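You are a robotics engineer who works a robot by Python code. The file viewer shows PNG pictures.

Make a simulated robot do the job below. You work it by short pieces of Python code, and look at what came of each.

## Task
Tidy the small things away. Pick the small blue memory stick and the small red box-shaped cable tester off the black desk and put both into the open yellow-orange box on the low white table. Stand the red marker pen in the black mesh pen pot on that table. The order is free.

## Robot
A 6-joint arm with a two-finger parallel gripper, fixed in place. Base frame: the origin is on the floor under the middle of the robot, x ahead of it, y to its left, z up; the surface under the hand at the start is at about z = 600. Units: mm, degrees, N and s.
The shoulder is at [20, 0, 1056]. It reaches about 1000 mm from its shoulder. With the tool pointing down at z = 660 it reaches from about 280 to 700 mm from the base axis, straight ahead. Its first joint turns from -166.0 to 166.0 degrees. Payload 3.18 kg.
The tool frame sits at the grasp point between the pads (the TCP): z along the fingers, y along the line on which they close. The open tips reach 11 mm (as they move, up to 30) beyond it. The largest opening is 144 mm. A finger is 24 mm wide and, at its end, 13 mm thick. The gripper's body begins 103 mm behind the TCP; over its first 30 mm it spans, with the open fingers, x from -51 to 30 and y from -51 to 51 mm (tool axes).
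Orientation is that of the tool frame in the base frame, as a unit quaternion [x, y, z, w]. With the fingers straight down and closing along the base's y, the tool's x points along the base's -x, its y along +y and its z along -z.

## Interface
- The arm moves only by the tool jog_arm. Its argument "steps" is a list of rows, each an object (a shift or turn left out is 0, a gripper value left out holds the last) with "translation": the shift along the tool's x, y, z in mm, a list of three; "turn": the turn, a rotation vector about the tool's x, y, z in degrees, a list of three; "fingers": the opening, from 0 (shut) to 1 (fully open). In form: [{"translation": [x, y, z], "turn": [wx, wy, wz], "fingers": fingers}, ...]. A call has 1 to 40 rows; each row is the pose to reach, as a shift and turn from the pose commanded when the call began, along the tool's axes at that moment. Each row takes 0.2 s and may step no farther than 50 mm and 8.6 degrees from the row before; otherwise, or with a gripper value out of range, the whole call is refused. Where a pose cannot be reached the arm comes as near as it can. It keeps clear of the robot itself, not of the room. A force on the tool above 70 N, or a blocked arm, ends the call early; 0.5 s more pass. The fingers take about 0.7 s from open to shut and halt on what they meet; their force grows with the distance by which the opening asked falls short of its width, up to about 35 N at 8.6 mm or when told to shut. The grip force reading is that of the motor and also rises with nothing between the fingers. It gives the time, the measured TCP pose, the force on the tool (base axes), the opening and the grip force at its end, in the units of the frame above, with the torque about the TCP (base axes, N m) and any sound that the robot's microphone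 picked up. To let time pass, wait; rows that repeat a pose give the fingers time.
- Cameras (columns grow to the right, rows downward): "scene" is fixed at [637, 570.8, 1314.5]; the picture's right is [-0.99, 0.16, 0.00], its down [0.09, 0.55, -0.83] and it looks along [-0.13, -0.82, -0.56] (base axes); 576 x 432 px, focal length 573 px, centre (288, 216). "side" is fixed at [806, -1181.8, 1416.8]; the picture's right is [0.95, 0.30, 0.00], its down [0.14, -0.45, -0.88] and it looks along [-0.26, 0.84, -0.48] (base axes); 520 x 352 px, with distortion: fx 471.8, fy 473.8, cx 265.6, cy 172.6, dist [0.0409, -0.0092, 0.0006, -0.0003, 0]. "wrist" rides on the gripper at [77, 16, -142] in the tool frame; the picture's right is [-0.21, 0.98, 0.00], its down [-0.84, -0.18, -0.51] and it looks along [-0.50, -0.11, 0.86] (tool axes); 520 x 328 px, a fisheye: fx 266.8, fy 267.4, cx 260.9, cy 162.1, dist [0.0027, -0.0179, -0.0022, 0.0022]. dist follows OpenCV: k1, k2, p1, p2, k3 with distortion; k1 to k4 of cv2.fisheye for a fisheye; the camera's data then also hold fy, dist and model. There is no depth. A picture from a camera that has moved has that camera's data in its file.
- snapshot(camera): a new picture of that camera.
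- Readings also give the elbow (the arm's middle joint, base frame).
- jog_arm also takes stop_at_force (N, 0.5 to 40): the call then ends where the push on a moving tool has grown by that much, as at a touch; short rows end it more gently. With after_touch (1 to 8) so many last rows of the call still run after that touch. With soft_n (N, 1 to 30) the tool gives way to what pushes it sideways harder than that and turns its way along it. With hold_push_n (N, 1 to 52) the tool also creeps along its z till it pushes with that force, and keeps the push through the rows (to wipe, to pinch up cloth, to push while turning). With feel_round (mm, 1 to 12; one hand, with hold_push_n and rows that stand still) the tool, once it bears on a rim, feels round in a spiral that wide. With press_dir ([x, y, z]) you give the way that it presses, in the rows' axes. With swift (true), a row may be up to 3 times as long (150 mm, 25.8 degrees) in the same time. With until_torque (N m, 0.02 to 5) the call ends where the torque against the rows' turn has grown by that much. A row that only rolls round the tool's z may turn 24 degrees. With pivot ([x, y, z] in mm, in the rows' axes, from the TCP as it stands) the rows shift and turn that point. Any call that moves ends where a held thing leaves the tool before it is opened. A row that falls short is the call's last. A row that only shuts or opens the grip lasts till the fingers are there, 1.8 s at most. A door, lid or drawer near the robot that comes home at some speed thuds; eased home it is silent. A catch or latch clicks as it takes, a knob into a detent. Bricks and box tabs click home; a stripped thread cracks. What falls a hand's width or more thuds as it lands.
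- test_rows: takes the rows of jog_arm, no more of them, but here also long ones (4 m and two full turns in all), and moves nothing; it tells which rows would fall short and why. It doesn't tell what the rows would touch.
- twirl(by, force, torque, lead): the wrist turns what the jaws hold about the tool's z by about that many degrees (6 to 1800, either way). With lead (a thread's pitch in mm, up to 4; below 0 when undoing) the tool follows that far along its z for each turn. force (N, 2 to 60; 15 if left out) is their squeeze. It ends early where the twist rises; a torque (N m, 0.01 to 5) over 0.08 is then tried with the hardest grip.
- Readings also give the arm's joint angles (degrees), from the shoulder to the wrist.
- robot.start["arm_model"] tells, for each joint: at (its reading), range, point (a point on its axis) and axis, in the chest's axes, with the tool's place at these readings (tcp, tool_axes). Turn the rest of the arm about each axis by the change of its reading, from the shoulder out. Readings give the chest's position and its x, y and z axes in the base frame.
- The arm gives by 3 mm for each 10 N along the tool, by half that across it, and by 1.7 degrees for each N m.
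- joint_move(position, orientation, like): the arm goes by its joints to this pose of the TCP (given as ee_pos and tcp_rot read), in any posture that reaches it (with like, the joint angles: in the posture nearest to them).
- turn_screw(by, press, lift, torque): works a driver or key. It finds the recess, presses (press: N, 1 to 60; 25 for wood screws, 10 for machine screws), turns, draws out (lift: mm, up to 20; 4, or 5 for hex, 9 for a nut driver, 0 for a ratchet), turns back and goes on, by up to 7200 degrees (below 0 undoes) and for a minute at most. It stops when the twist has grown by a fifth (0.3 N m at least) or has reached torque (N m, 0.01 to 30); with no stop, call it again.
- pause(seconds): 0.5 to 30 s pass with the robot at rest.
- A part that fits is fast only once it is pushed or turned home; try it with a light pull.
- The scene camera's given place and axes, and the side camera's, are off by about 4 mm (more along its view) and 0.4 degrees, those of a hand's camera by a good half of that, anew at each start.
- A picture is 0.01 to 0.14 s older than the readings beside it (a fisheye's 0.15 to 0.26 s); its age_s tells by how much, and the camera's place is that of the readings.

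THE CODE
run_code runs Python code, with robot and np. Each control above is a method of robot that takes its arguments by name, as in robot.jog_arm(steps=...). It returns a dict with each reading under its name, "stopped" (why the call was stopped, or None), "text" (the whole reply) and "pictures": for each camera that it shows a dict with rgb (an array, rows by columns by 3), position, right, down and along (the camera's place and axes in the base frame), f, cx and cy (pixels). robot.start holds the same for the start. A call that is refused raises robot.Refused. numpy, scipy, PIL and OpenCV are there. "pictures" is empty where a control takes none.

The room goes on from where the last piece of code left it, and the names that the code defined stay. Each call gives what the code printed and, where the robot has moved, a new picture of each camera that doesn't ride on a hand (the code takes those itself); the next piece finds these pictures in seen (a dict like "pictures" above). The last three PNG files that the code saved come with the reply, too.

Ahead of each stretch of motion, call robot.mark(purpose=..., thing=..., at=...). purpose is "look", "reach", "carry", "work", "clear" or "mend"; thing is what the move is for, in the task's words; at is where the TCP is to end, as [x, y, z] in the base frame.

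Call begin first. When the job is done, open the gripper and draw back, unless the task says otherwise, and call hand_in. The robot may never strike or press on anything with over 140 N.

Request:
begin()

```text
The code runs in /workdir/runs/start0.
time_s: 0.0
ee_pos: [272.5, -234.0, 980.9]
tcp_rot: [0.0, 1.0, 0.0, -0.001]
contact_force: [0.2, 0.6, 0.6]
ft_torque: [-0.02, 0.02, 0.0]
finger_gap: 143.6
finger_force: 0.1
joint angles: [42.9, 4.6, 0.0, 127.8, 0.0, 47.6, -43.0]
elbow: [70.2, -47.5, 1445.9]
chest position: [0.0, 0.3, 1055.8]
chest axes: [[1.0, 0.0002, 0.0], [-0.0002, 1.0, 0.0], [0.0, 0.0, 1.0]]
at 0 s; pictures: scene, side
```

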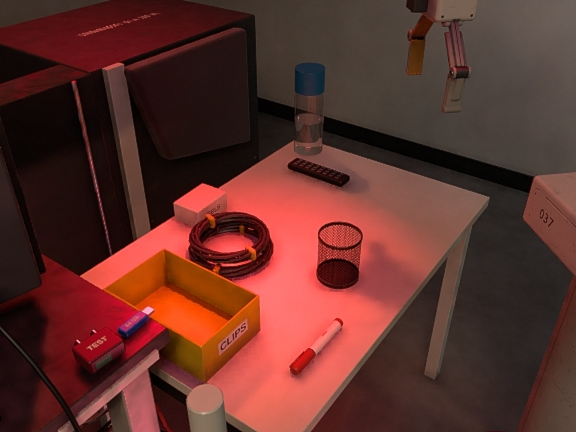

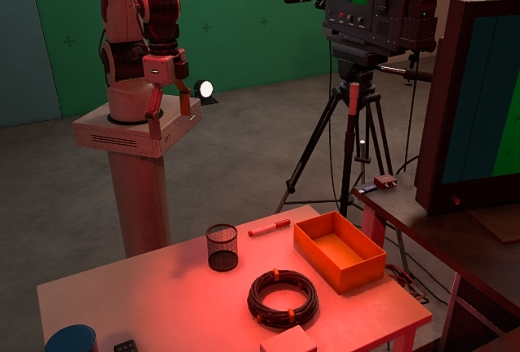

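```python
from PIL import Image
import cv2, json
print({k:(v if k!='pictures' else None) for k,v in robot.start.items()})
P=robot.start['pictures']
for k,v in P.items(): print(k,{a:b for a,b in v.items() if a!='rgb'})
w=robot.snapshot(camera='wrist')
print(w['text'])
W0=w['pictures']['wrist']
print({a:b for a,b in W0.items() if a!='rgb'})
def save(p,name,box=None,s=2,gam=1.0):
    im=p['rgb'] if isinstance(p,dict) else p
    im=np.asarray(im).astype(np.uint8)
    if box: im=im[box[1]:box[3],box[0]:box[2]]
    im=cv2.resize(im,None,fx=s,fy=s,interpolation=cv2.INTER_CUBIC)
    if gam!=1: im=(255*(im/255.)**gam).astype(np.uint8)
    Image.fromarray(im).save(name)
save(P['scene'],'a.png',s=2.5,gam=.7);save(P['side'],'b.png',s=2.5,gam=.7);save(W0,'c.png',s=2.5,gam=.7)
```

```text
{'stopped': None, 'text': 'time_s: 0.0\nee_pos: [272.5, -234.0, 980.9]\ntcp_rot: [0.0, 1.0, 0.0, -0.001]\ncontact_force: [0.2, 0.6, 0.6]\nft_torque: [-0.02, 0.02, 0.0]\nfinger_gap: 143.6\nfinger_force: 0.1\njoint angles: [42.9, 4.6, 0.0, 127.8, 0.0, 47.6, -43.0]\nelbow: [70.2, -47.5, 1445.9]\nchest position: [0.0, 0.3, 1055.8]\nchest axes: [[1.0, 0.0002, 0.0], [-0.0002, 1.0, 0.0], [0.0, 0.0, 1.0]]', 'time_s': 0.0, 'ee_pos': [272.5, -234.0, 980.9], 'tcp_rot': [0.0, 1.0, 0.0, -0.001], 'contact_force': [0.2, 0.6, 0.6], 'ft_torque': [-0.02, 0.02, 0.0], 'finger_gap': 143.6, 'finger_force': 0.1, 'joint angles': [42.9, 4.6, 0.0, 127.8, 0.0, 47.6, -43.0], 'elbow': [70.2, -47.5, 1445.9], 'chest position': [0.0, 0.3, 1055.8], 'chest axes': [[1.0, 0.0002, 0.0], [-0.0002, 1.0, 0.0], [0.0, 0.0, 1.0]], 'pictures': None, 'arm_model': {'at': [42.95, 4.57, 0.0, 127.78, -0.01, 47.64, -42.95], 'range': [[-164.0, 164.0], [-84.0, 118.0], [0.0, 0.0], [2.0, 147.0], [-164.0, 164.0], [-115.0, 55.0], [-172.0, 172.0]], 'point':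 [[20.0, 0.0, -168.4], [20.0, 0.0, 0.0], [26.9, -6.4, 117.7], [70.9, -47.4, 389.2], [148.0, -119.1, 344.9], [271.8, -234.4, 190.8], [271.8, -234.4, 120.8]], 'axis': [[0.0, 0.0, -1.0], [0.6813, 0.732, 0.0], [0.0, 0.0, 0.0], [0.6813, 0.732, 0.0], [0.541, -0.5035, -0.6736], [0.6812, 0.7321, -0.0001], [0.0001, -0.0002, -1.0]], 'slides': [False, False, False, False, False, False, False], 'tcp': [271.8, -234.4, -75.2], 'tool_axes': [[-1.0, -0.0002, -0.0001], [-0.0002, 1.0, -0.0002], [0.0001, -0.0002, -1.0]]}}
scene {'position': array([ 637. ,  570.8, 1314.5]), 'right': array([-0.9877,  0.1565,  0.    ]), 'down': array([ 0.087 ,  0.5488, -0.8314]), 'along': array([-0.1301, -0.8211, -0.5557]), 'f': 573.2, 'cx': 288.0, 'cy': 216.0, 'age_s': 0.114}
wrist {'position': array([ 195.8, -218.7, 1123.5]), 'right': array([2.077e-01, 9.782e-01, 5.000e-04]), 'down': array([ 0.8441, -0.1795,  0.5052]), 'along': array([ 0.4942, -0.1046, -0.863 ]), 'f': 266.8, 'cx': 260.9, 'cy': 162.1, 'fy': 267.4, 'dist': array([ 0.0027, -0.0179, -0.0022,  0.0022]), 'model': 'fisheye', 'age_s': 0.184}
side {'position': array([  806. , -1181.8,  1416.8]), 'right': array([0.9546, 0.2979, 0.    ]), 'down': array([ 0.1416, -0.4537, -0.8798]), 'along': array([-0.2621,  0.8399, -0.4753]), 'f': 471.8, 'cx': 265.6, 'cy': 172.6, 'fy': 473.8, 'dist': array([ 0.0409, -0.0092,  0.0006, -0.0003,  0.    ]), 'model': 'radial', 'age_s': 0.102}
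taken
{'position': array([ 195.8, -218.7, 1123.5]), 'right': array([2.077e-01, 9.782e-01, 5.000e-04]), 'down': array([ 0.8441, -0.1795,  0.5052]), 'along': array([ 0.4942, -0.1046, -0.863 ]), 'f': 266.8, 'cx': 260.9, 'cy': 162.1, 'fy': 267.4, 'dist': array([ 0.0027, -0.0179, -0.0022,  0.0022]), 'model': 'fisheye', 'age_s': 0.184}
at 0 s; pictures: a.png, b.png, c.png
```

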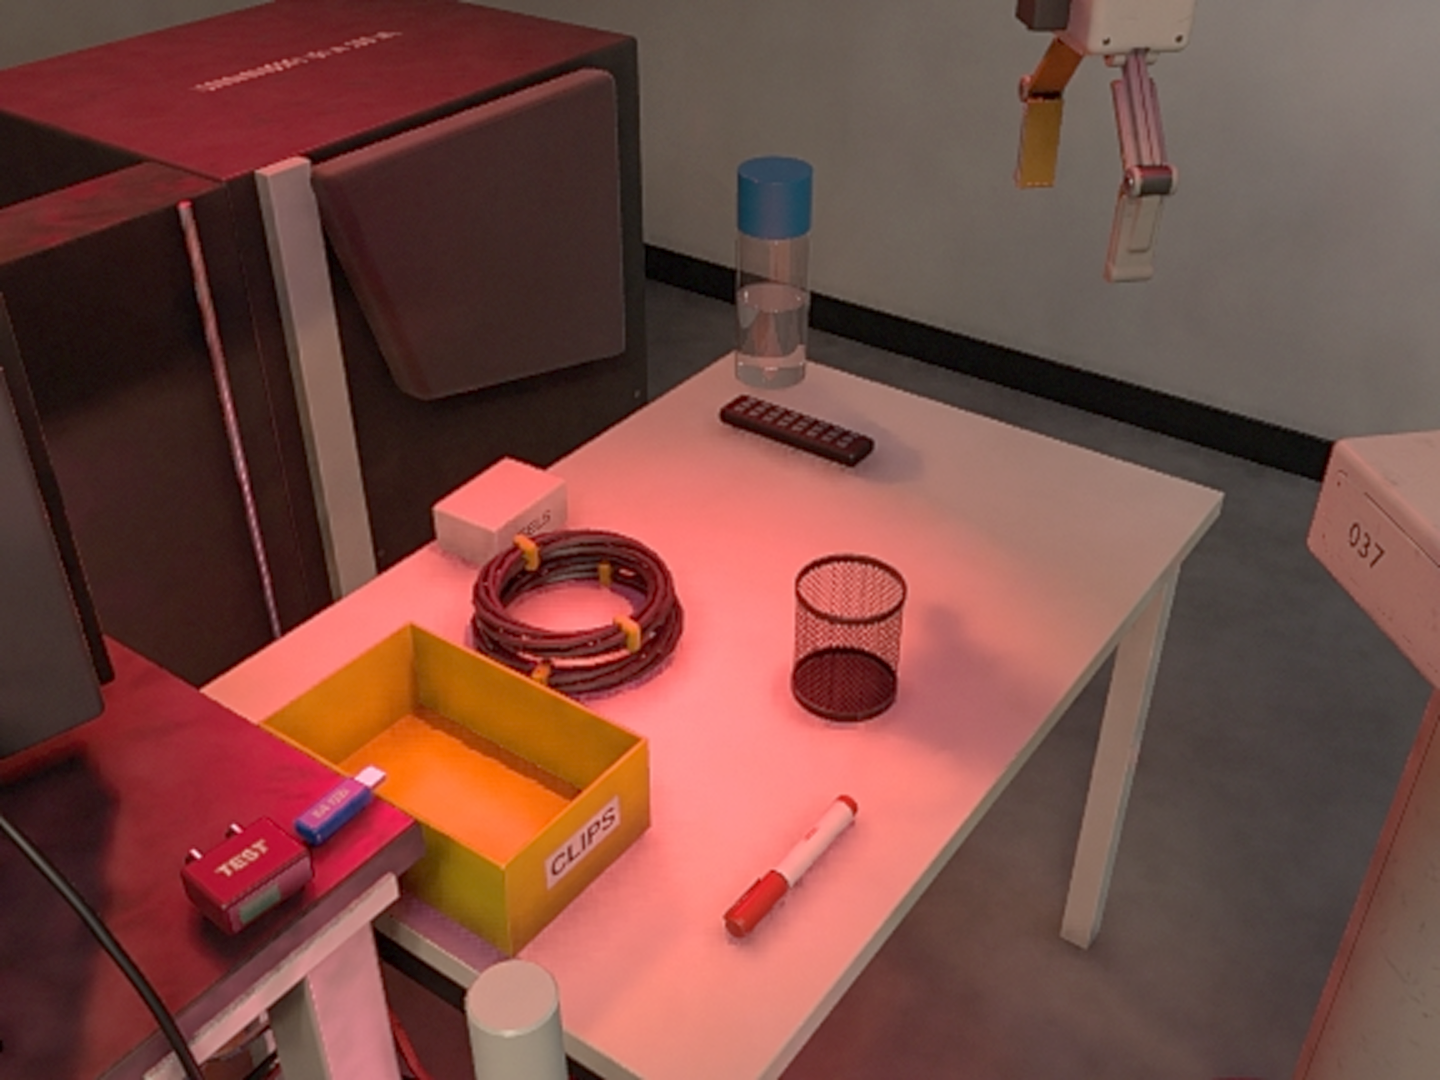

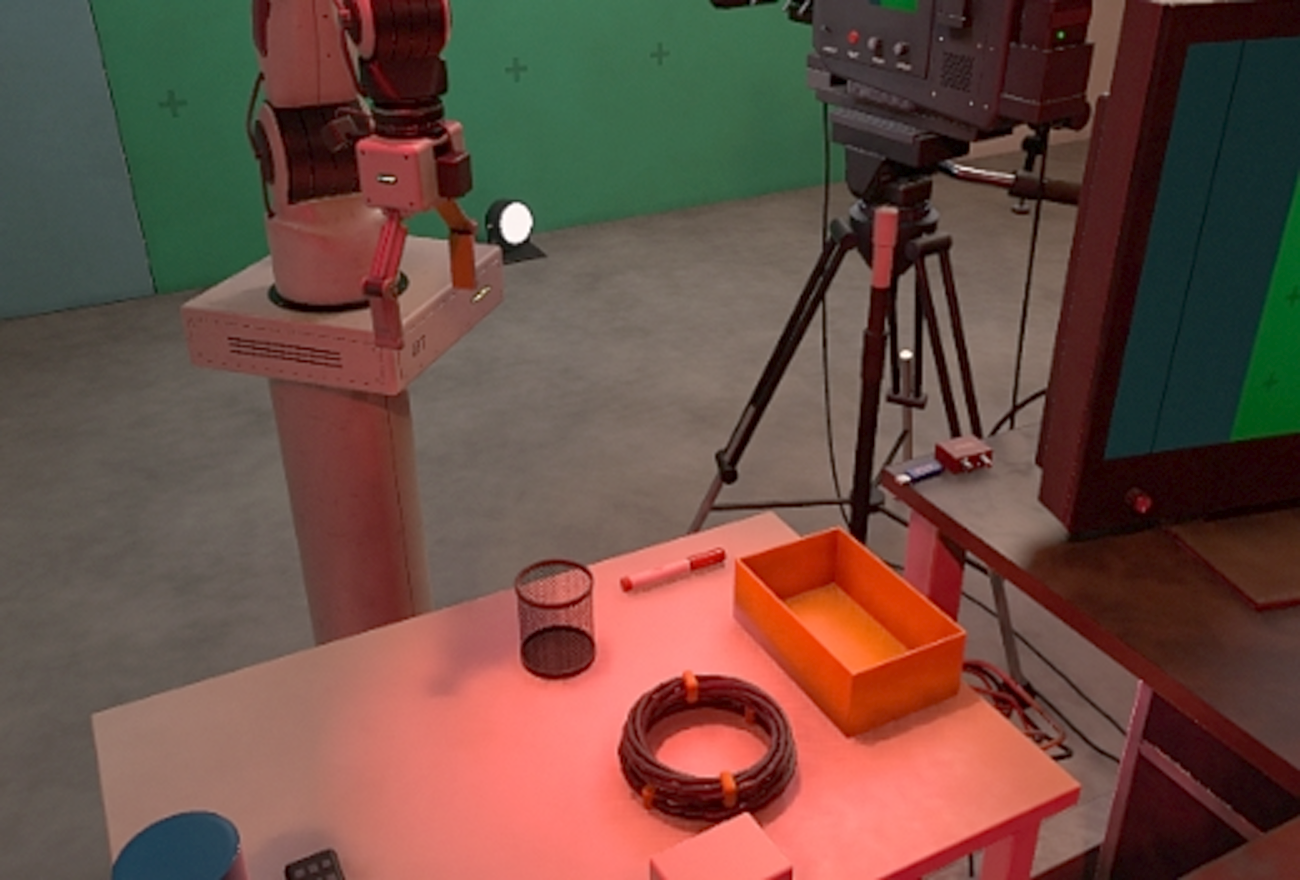

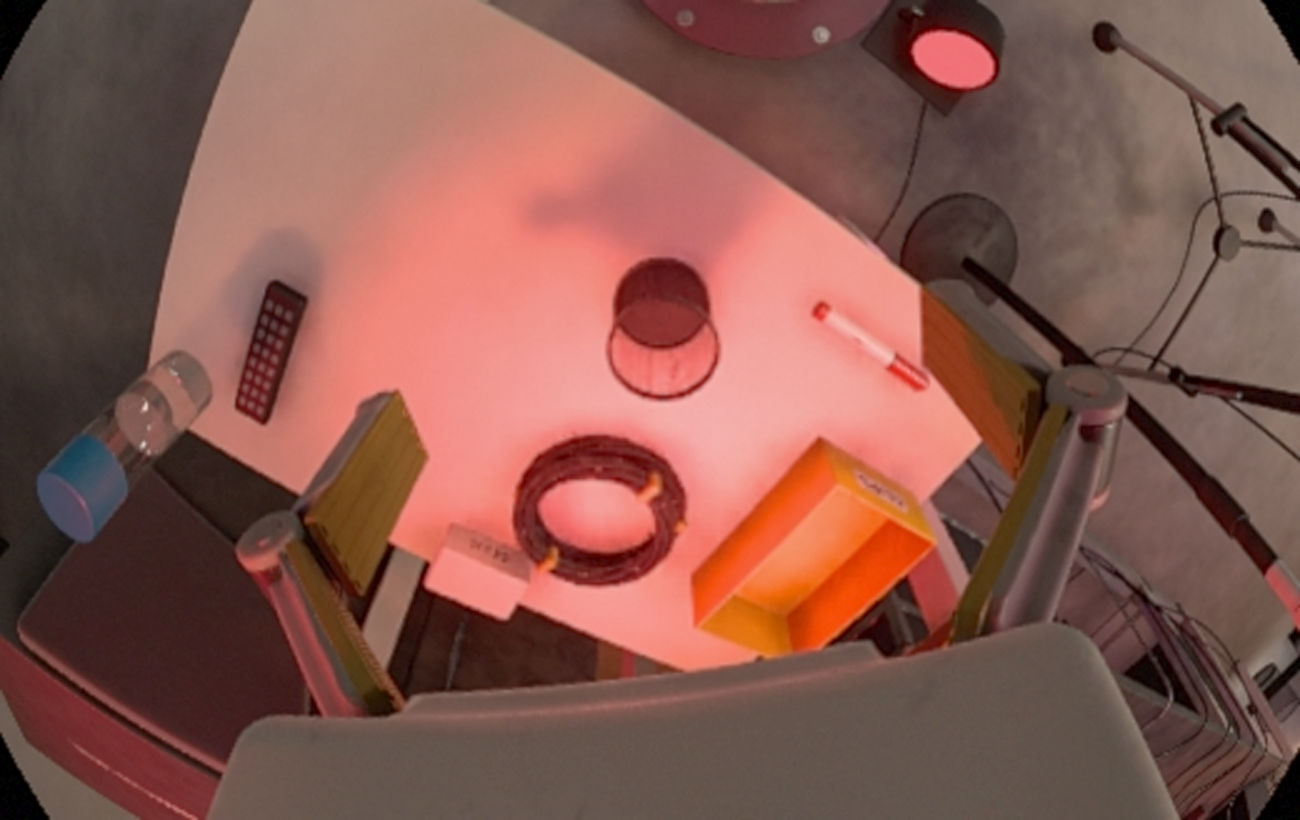

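```python
from scipy.spatial.transform import Rotation as Rot
from scipy.optimize import least_squares
def Rm(c): return np.array([c['right'],c['down'],c['along']],float)
def K(c): return np.array([[c['f'],0,c['cx']],[0,c.get('fy',c['f']),c['cy']],[0,0,1.]])
def ray(c,u,v):
    p=np.array([[[u,v]]],float)
    if c.get('model')=='fisheye': n=cv2.fisheye.undistortPoints(p,K(c),np.array(c['dist'],float))[0,0]
    elif 'dist' in c: n=cv2.undistortPoints(p,K(c),np.array(c['dist'],float))[0,0]
    else: n=[(u-c['cx'])/c['f'],(v-c['cy'])/c['f']]
    d=Rm(c).T@np.array([n[0],n[1],1.]); return d/np.linalg.norm(d)
def proj(c,X):
    X=np.atleast_2d(np.array(X,float)); q=(X-np.array(c['position']))@Rm(c).T
    if c.get('model')=='fisheye': r=cv2.fisheye.projectPoints(q[None],np.zeros(3),np.zeros(3),K(c),np.array(c['dist'],float))[0].reshape(-1,2)
    else: r=cv2.projectPoints(q,np.zeros(3),np.zeros(3),K(c),np.array(c.get('dist',np.zeros(5)),float))[0].reshape(-1,2)
    return r
def onz(c,u,v,z):
    d=ray(c,u,v);o=np.array(c['position']);return o+d*(z-o[2])/d[2]
def tri(obs):
    A=np.zeros((3,3));b=np.zeros(3)
    for c,u,v in obs:
        d=ray(c,u,v);M=np.eye(3)-np.outer(d,d);A+=M;b+=M@np.array(c['position'])
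    X=np.linalg.solve(A,b)
    return X.round(1),[ (proj(c,X)[0]-[u,v]).round(1).tolist() for c,u,v in obs]
def zoom(p,name,box,s=8,gam=.7,grid=10,pts=None):
    im=np.asarray(p['rgb']).astype(np.uint8)[box[1]:box[3],box[0]:box[2]]
    im=cv2.resize(im,None,fx=s,fy=s,interpolation=cv2.INTER_CUBIC)
    im=(255*(im/255.)**gam).astype(np.uint8).copy()
    f=lambda u,v:(int(round((u-box[0]+.5)*s-.5)),int(round((v-box[1]+.5)*s-.5)))
    if grid:
      for u in range(-(-box[0]//grid)*grid,box[2],grid):
        x=f(u,0)[0];cv2.line(im,(x,0),(x,8),(255,255,255));cv2.putText(im,str(u),(x-12,20),0,.4,(255,255,255))
        for v in range(-(-box[1]//grid)*grid,box[3],grid): cv2.circle(im,f(u,v),1,(0,255,255),-1)
      for v in range(-(-box[1]//grid)*grid,box[3],grid):
        y=f(0,v)[1];cv2.putText(im,str(v),(0,y+4),0,.4,(255,255,255))
    if pts is not None:
        for u,v in pts: cv2.drawMarker(im,f(u,v),(0,255,0),0,9,1)
    Image.fromarray(im).save(name)
def snap(cam,n=1):
    ps=[robot.snapshot(camera=cam)['pictures'][cam] for i in range(n)]
    p=dict(ps[-1]);p['rgb']=np.mean([q['rgb'] for q in ps],0).round().astype(np.uint8);return p
S0=P['scene'];D0=P['side']
zoom(S0,'a.png',(55,290,185,390),s=10)
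zoom(D0,'b.png',(340,160,420,215),s=14)
zoom(S0,'c.png',(270,210,380,390),s=6)
```

```text
at 0 s; pictures: a.png, b.png, c.png
```

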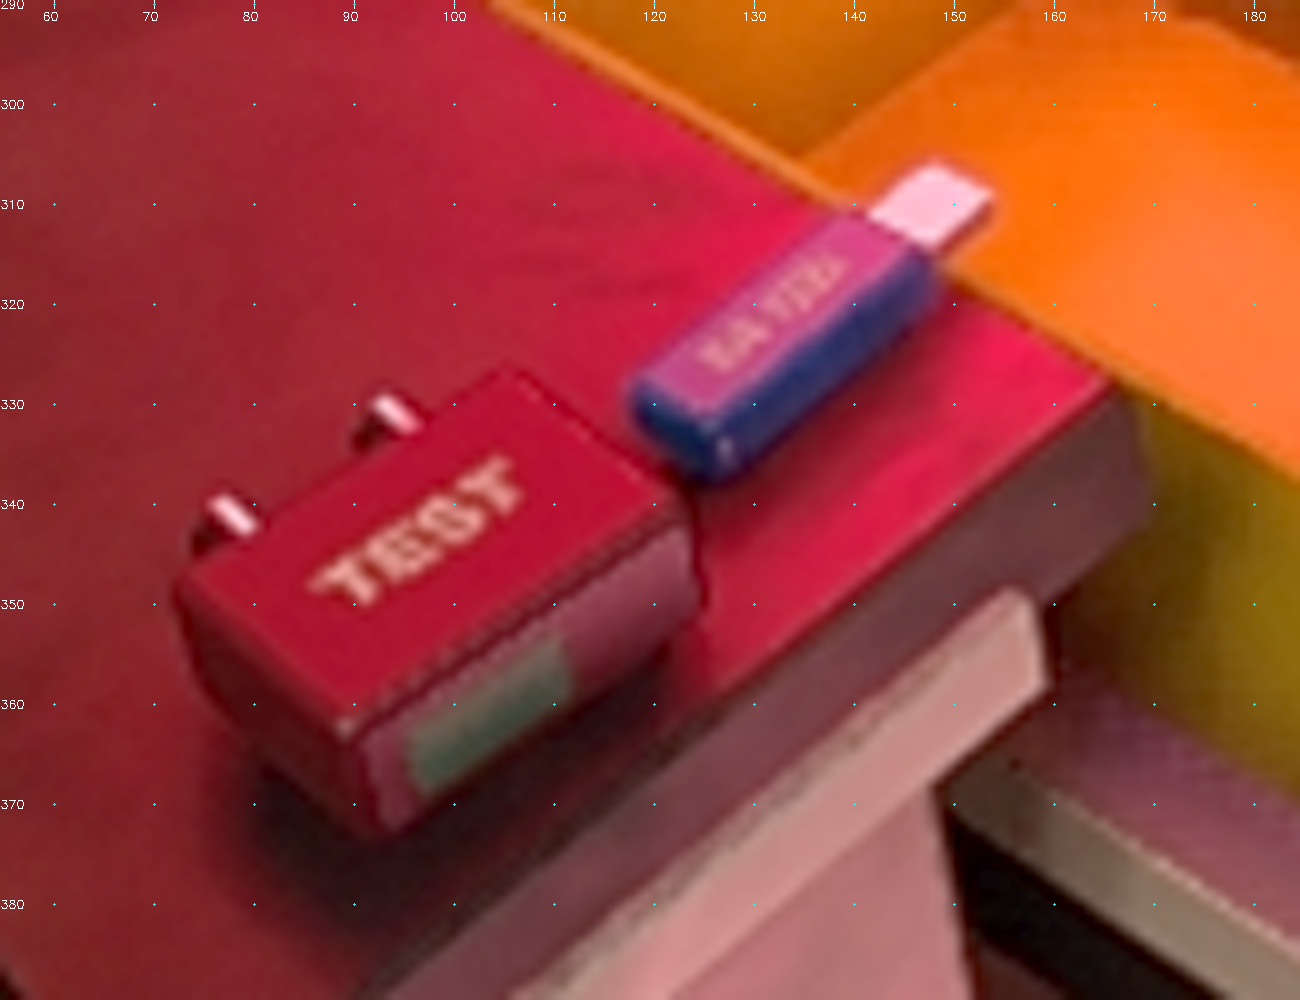

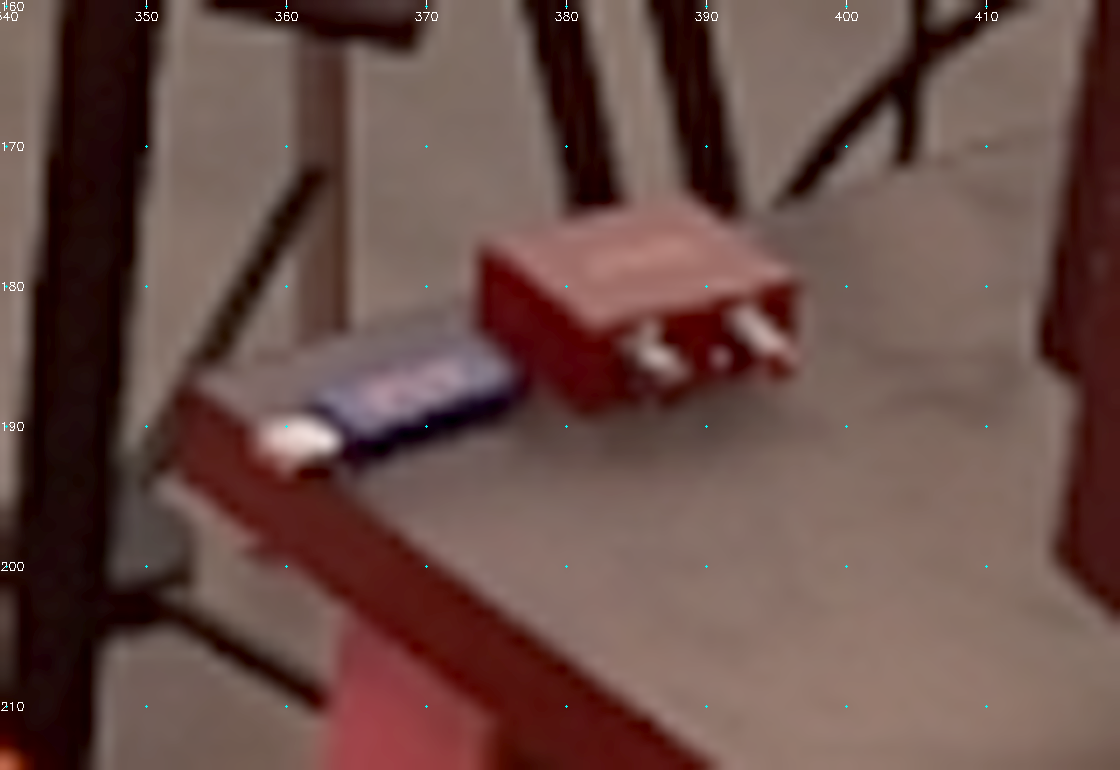

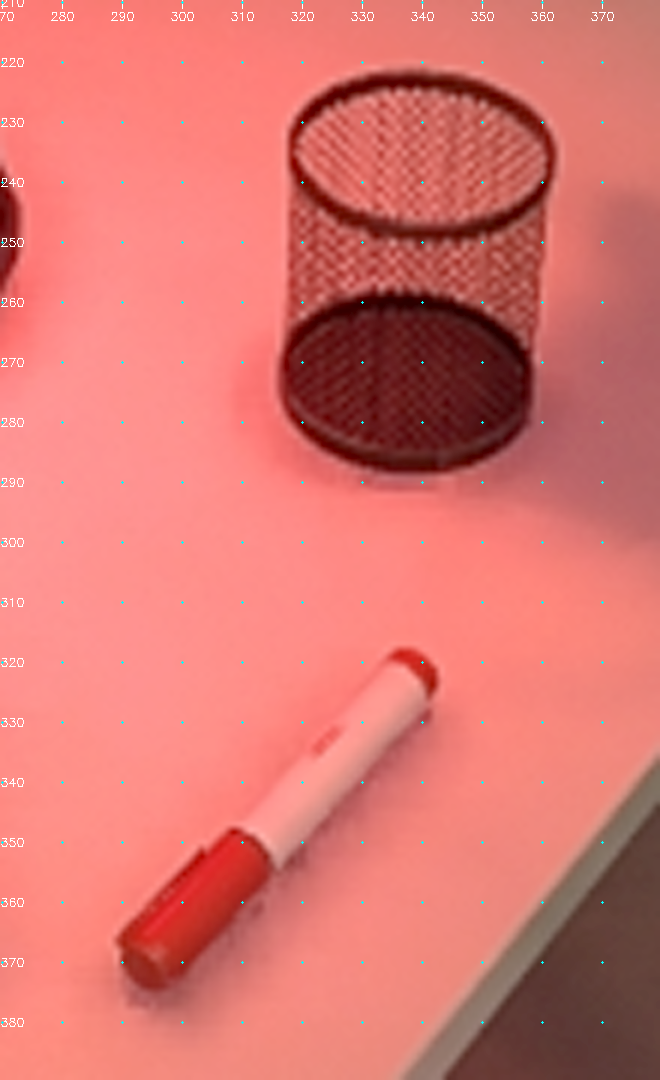

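```python
zoom(D0,'a.png',(195,195,400,305),s=7)
zoom(W0,'b.png',(230,90,400,280),s=6)
zoom(S0,'c.png',(70,235,320,432),s=5)
```

```text
at 0 s; pictures: a.png, b.png, c.png
```

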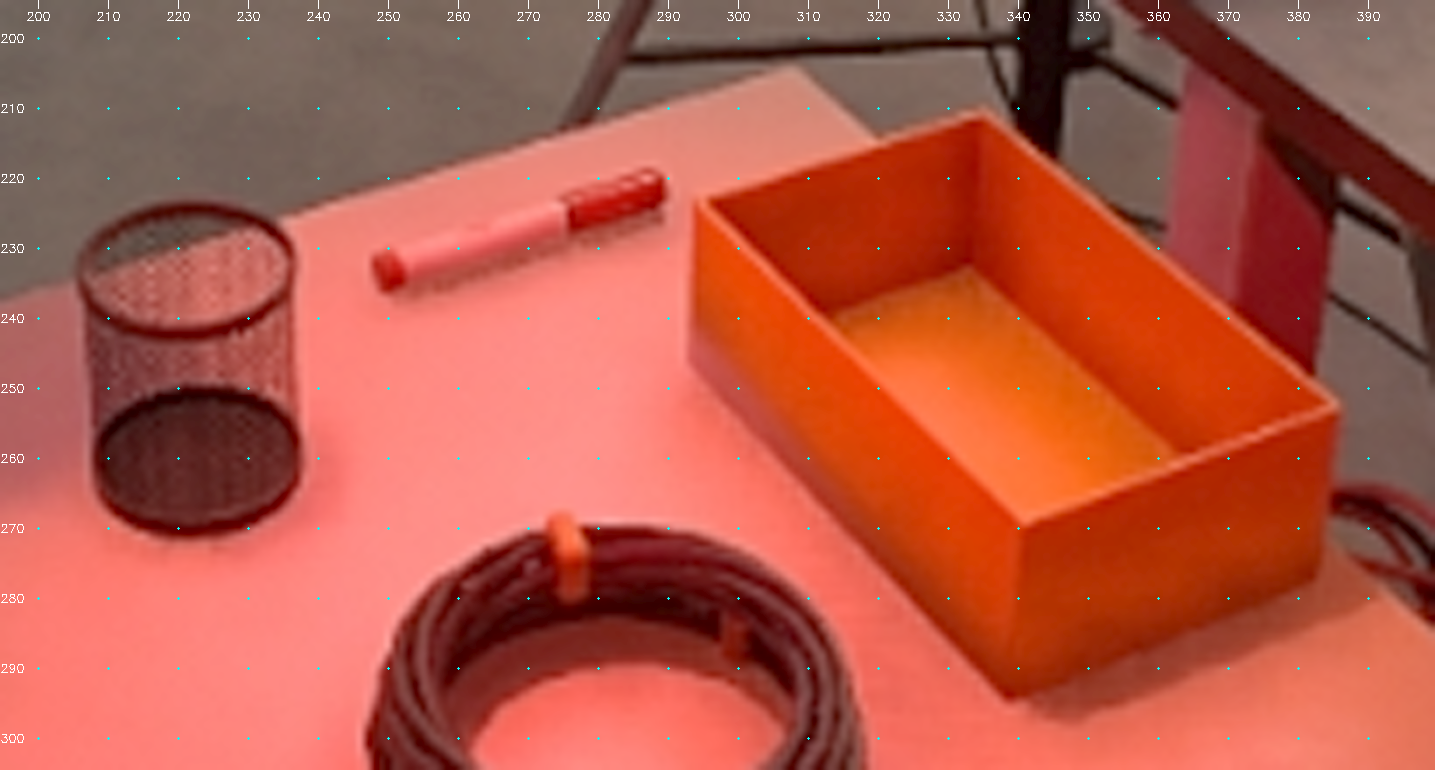

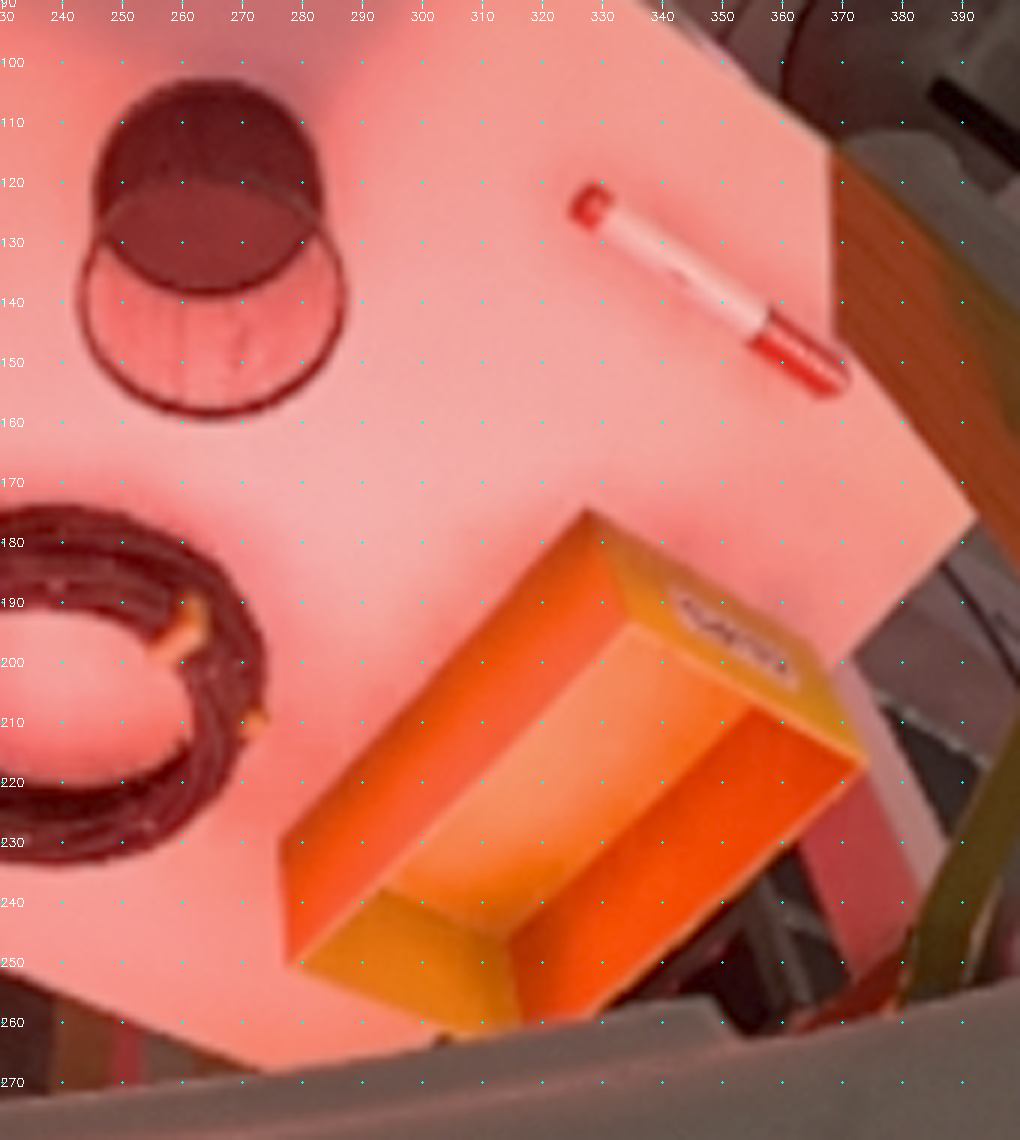

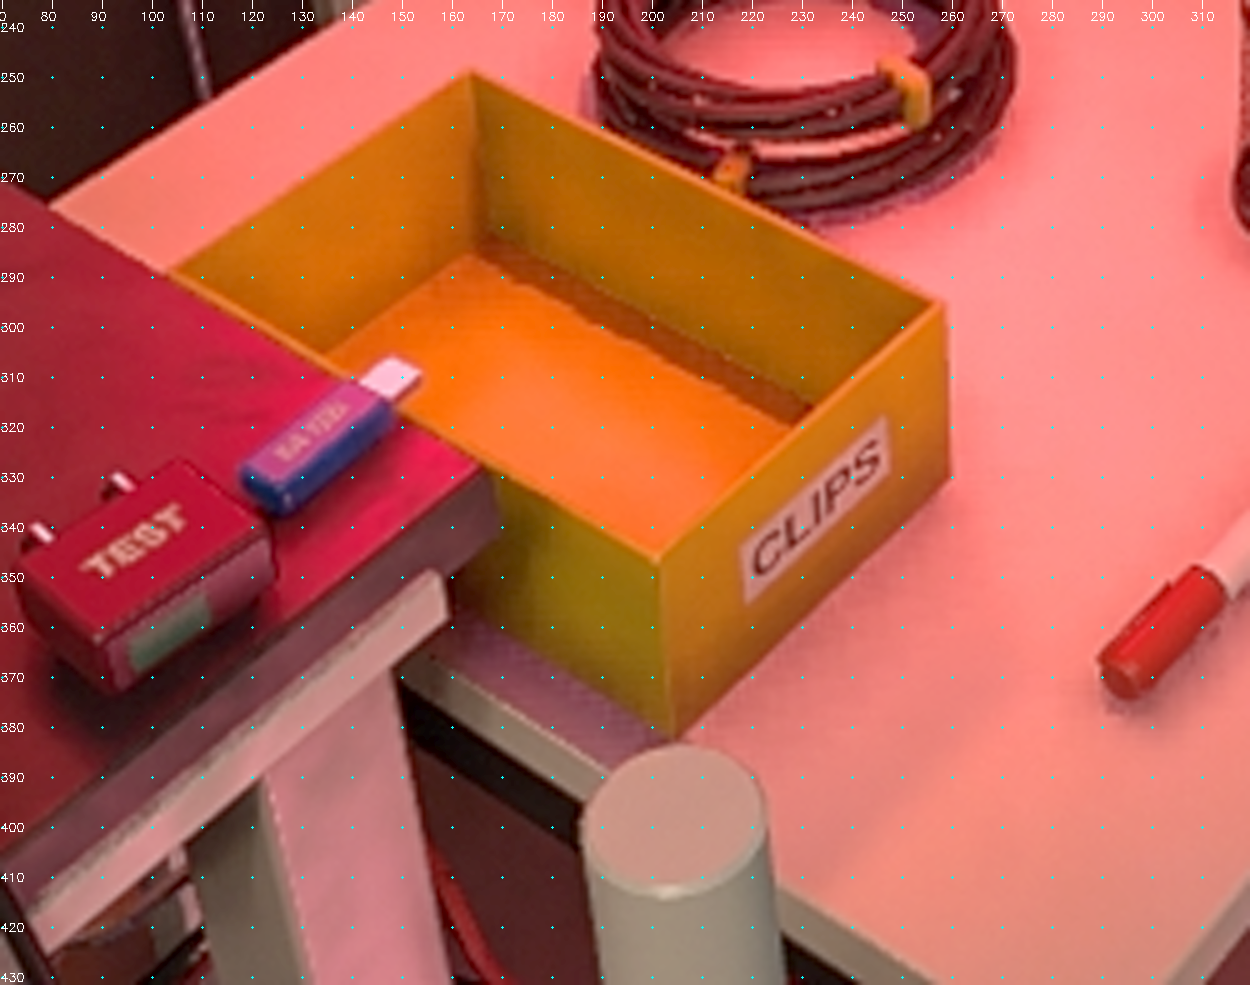

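```python
pts={
'boxA(top,near,-y)':dict(S=(258,295),D=(294,222.6),W=(334.5,193.3)),
'boxB(top,near,+y)':dict(S=(201.5,346.5),D=(334.8,210.2),W=(373.8,216.3)),
'boxC(top,far,-y)':dict(S=(163.8,248.5),D=(340.5,269.7),W=(278,250.3)),
'boxA_bot':dict(S=(259.6,330),D=(293,246.5),W=(327.7,174.3)),
'potrim':dict(S=(340,235.5),D=(221.3,233),W=(265.2,138.8)),
'potbot':dict(S=(337.5,273),D=(222.8,260.3),W=(264.5,121)),
'mk_tail':dict(S=(338.5,321.5),D=(250,233),W=(327.8,124)),
'mk_capjoin':dict(S=(311.5,352),D=(275.5,225),W=(356.3,144.3)),
'mk_capend':dict(S=(294,371),D=(288.7,221),W=(369.5,154)),
'deskcorner':dict(S=(166,327.5),D=(352.5,186.7)),
'plug':dict(S=(147.7,310.2),D=(360.8,190.8)),
'stick_top':dict(S=(132.5,320.7),D=(369,187.2)),
'T1':dict(S=(122.8,339.3),D=(373.7,177)),
'T2':dict(S=(105.5,326.2),D=(381.7,183)),
'T3':dict(S=(71.7,348),D=(396.6,179.3)),
'T4':dict(S=(89.3,363),D=(388.3,173.5)),
'polet':dict(S=(204.3,398),D=(354,84)),
'tablecorner':dict(S=(489,197),D=(36.5,285.5)),
}
C={'S':S0,'D':D0,'W':W0}
X={}
for k,o in pts.items():
    X[k],e=tri([(C[c],*uv) for c,uv in o.items()]);print(k,X[k],e)
print('boxD',onz(D0,385.8,252.3,X['boxC(top,far,-y)'][2]))
for k in ['T1','T2','T3','T4']: print(k,onz(S0,*pts[k]['S'],X['T2'][2]))
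zoom(D0,'a.png',(300,0,520,250),s=5,gam=.5,grid=20)
zoom(S0,'b.png',(0,80,200,432),s=3,gam=.5,grid=20)
```

```text
boxA(top,near,-y) [ 565.1 -136.3  681.4] [[5.9, 1.4], [1.4, 0.9], [-0.5, 3.1]]
boxB(top,near,+y) [661.  -39.  679.6] [[6.2, 1.1], [1.6, 0.9], [0.0, 2.4]]
boxC(top,far,-y) [ 719.6 -287.5  679.4] [[6.0, 2.6], [2.5, 0.5], [-0.8, 2.8]]
boxA_bot [ 565.4 -136.   602.5] [[5.2, 1.1], [1.7, 0.4], [-0.9, 2.0]]
potrim [ 400.7 -257.4  696.8] [[4.4, 1.4], [1.3, 0.3], [-1.8, 3.2]]
potbot [ 401.2 -257.6  608.4] [[4.2, 1.1], [1.3, 0.2], [-1.5, 2.5]]
mk_tail [ 431.6 -125.9  612.8] [[3.9, 0.7], [0.8, 0.4], [-0.7, 2.2]]
mk_capjoin [491.3 -64.8 612.9] [[3.9, 0.6], [1.0, 0.3], [-0.7, 1.6]]
mk_capend [524.3 -31.8 611.6] [[4.9, 0.3], [1.3, 0.5], [-0.5, 1.7]]
deskcorner [705.  -14.6 753.3] [[5.9, -0.9], [2.9, 0.2]]
plug [730.3 -44.  761.4] [[5.3, -0.7], [2.7, 0.1]]
stick_top [749.4 -22.6 764.5] [[5.3, -0.5], [2.6, 0.0]]
T1 [756.8  21.1 774.7] [[6.0, -0.6], [2.7, -0.0]]
T2 [781.2  -6.2 774.7] [[5.8, -0.4], [2.8, -0.1]]
T3 [818.8  27.5 775.1] [[6.3, -0.2], [2.8, -0.3]]
T4 [794.1  55.5 774.6] [[6.4, -0.4], [2.7, -0.2]]
polet [648.9 275.6 954.2] [[8.4, -1.9], [2.1, 0.2]]
tablecorner [  -7.4 -482.1  606.7] [[0.5, -0.4], [0.5, 0.4]]
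boxD [ 810.66780307 -187.64089828  679.4       ]
T1 [764.33722117  20.99677532 774.7       ]
T2 [788.70732797  -6.6282819  774.7       ]
T3 [826.75554081  26.22072505 774.7       ]
T4 [801.69416617  55.08540515 774.7       ]
at 0 s; pictures: a.png, b.png
```

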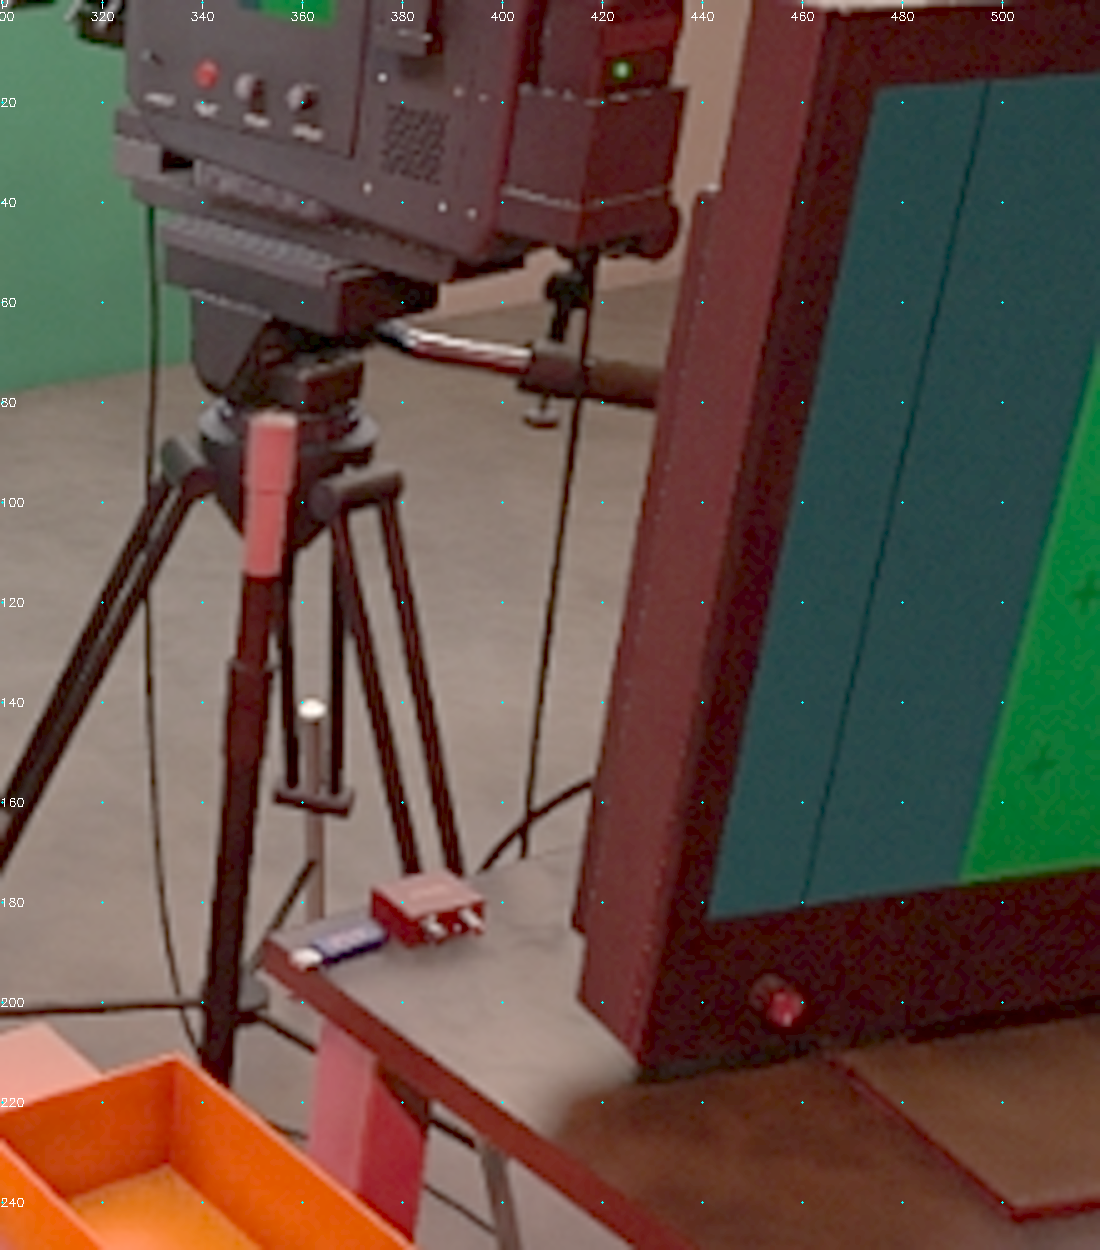

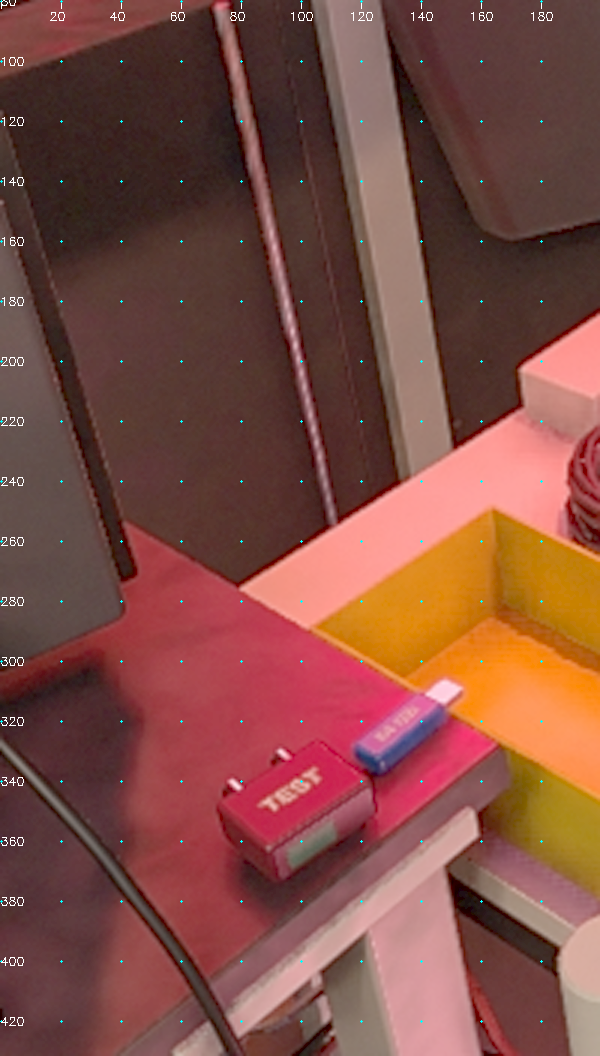

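```python
st=robot.start
def pose(r): return np.array(r['ee_pos'],float),Rot.from_quat(r['tcp_rot']).as_matrix()
p0,R0=pose(st)
tips=np.array([[x,s*y,11] for s in(-1,1) for y in(71.8,84.8) for x in(-12,12)])
TW=p0+tips@R0.T
for c in 'SDW': print(c,proj(C[c],TW).round(1).tolist())
zoom(S0,'a.png',(390,0,500,125),s=8,pts=proj(S0,TW))
zoom(D0,'b.png',(125,40,215,150),s=9,pts=proj(D0,TW))
zoom(W0,'c.png',(80,90,470,290),s=4,pts=proj(W0,TW),grid=20)
```

```text
S [[414.4, 81.1], [428.1, 80.3], [411.8, 78.4], [425.4, 77.6], [447.5, 116.0], [463.0, 114.9], [450.9, 119.6], [466.7, 118.5]]
D [[162.3, 138.4], [153.0, 137.1], [159.6, 140.7], [150.1, 139.4], [189.5, 116.2], [180.9, 115.2], [191.7, 114.4], [183.2, 113.4]]
W [[168.7, 179.9], [156.3, 151.4], [153.7, 182.6], [140.8, 155.0], [369.5, 143.0], [368.5, 110.0], [386.5, 139.9], [386.5, 107.2]]
at 0 s; pictures: a.png, b.png, c.png
```

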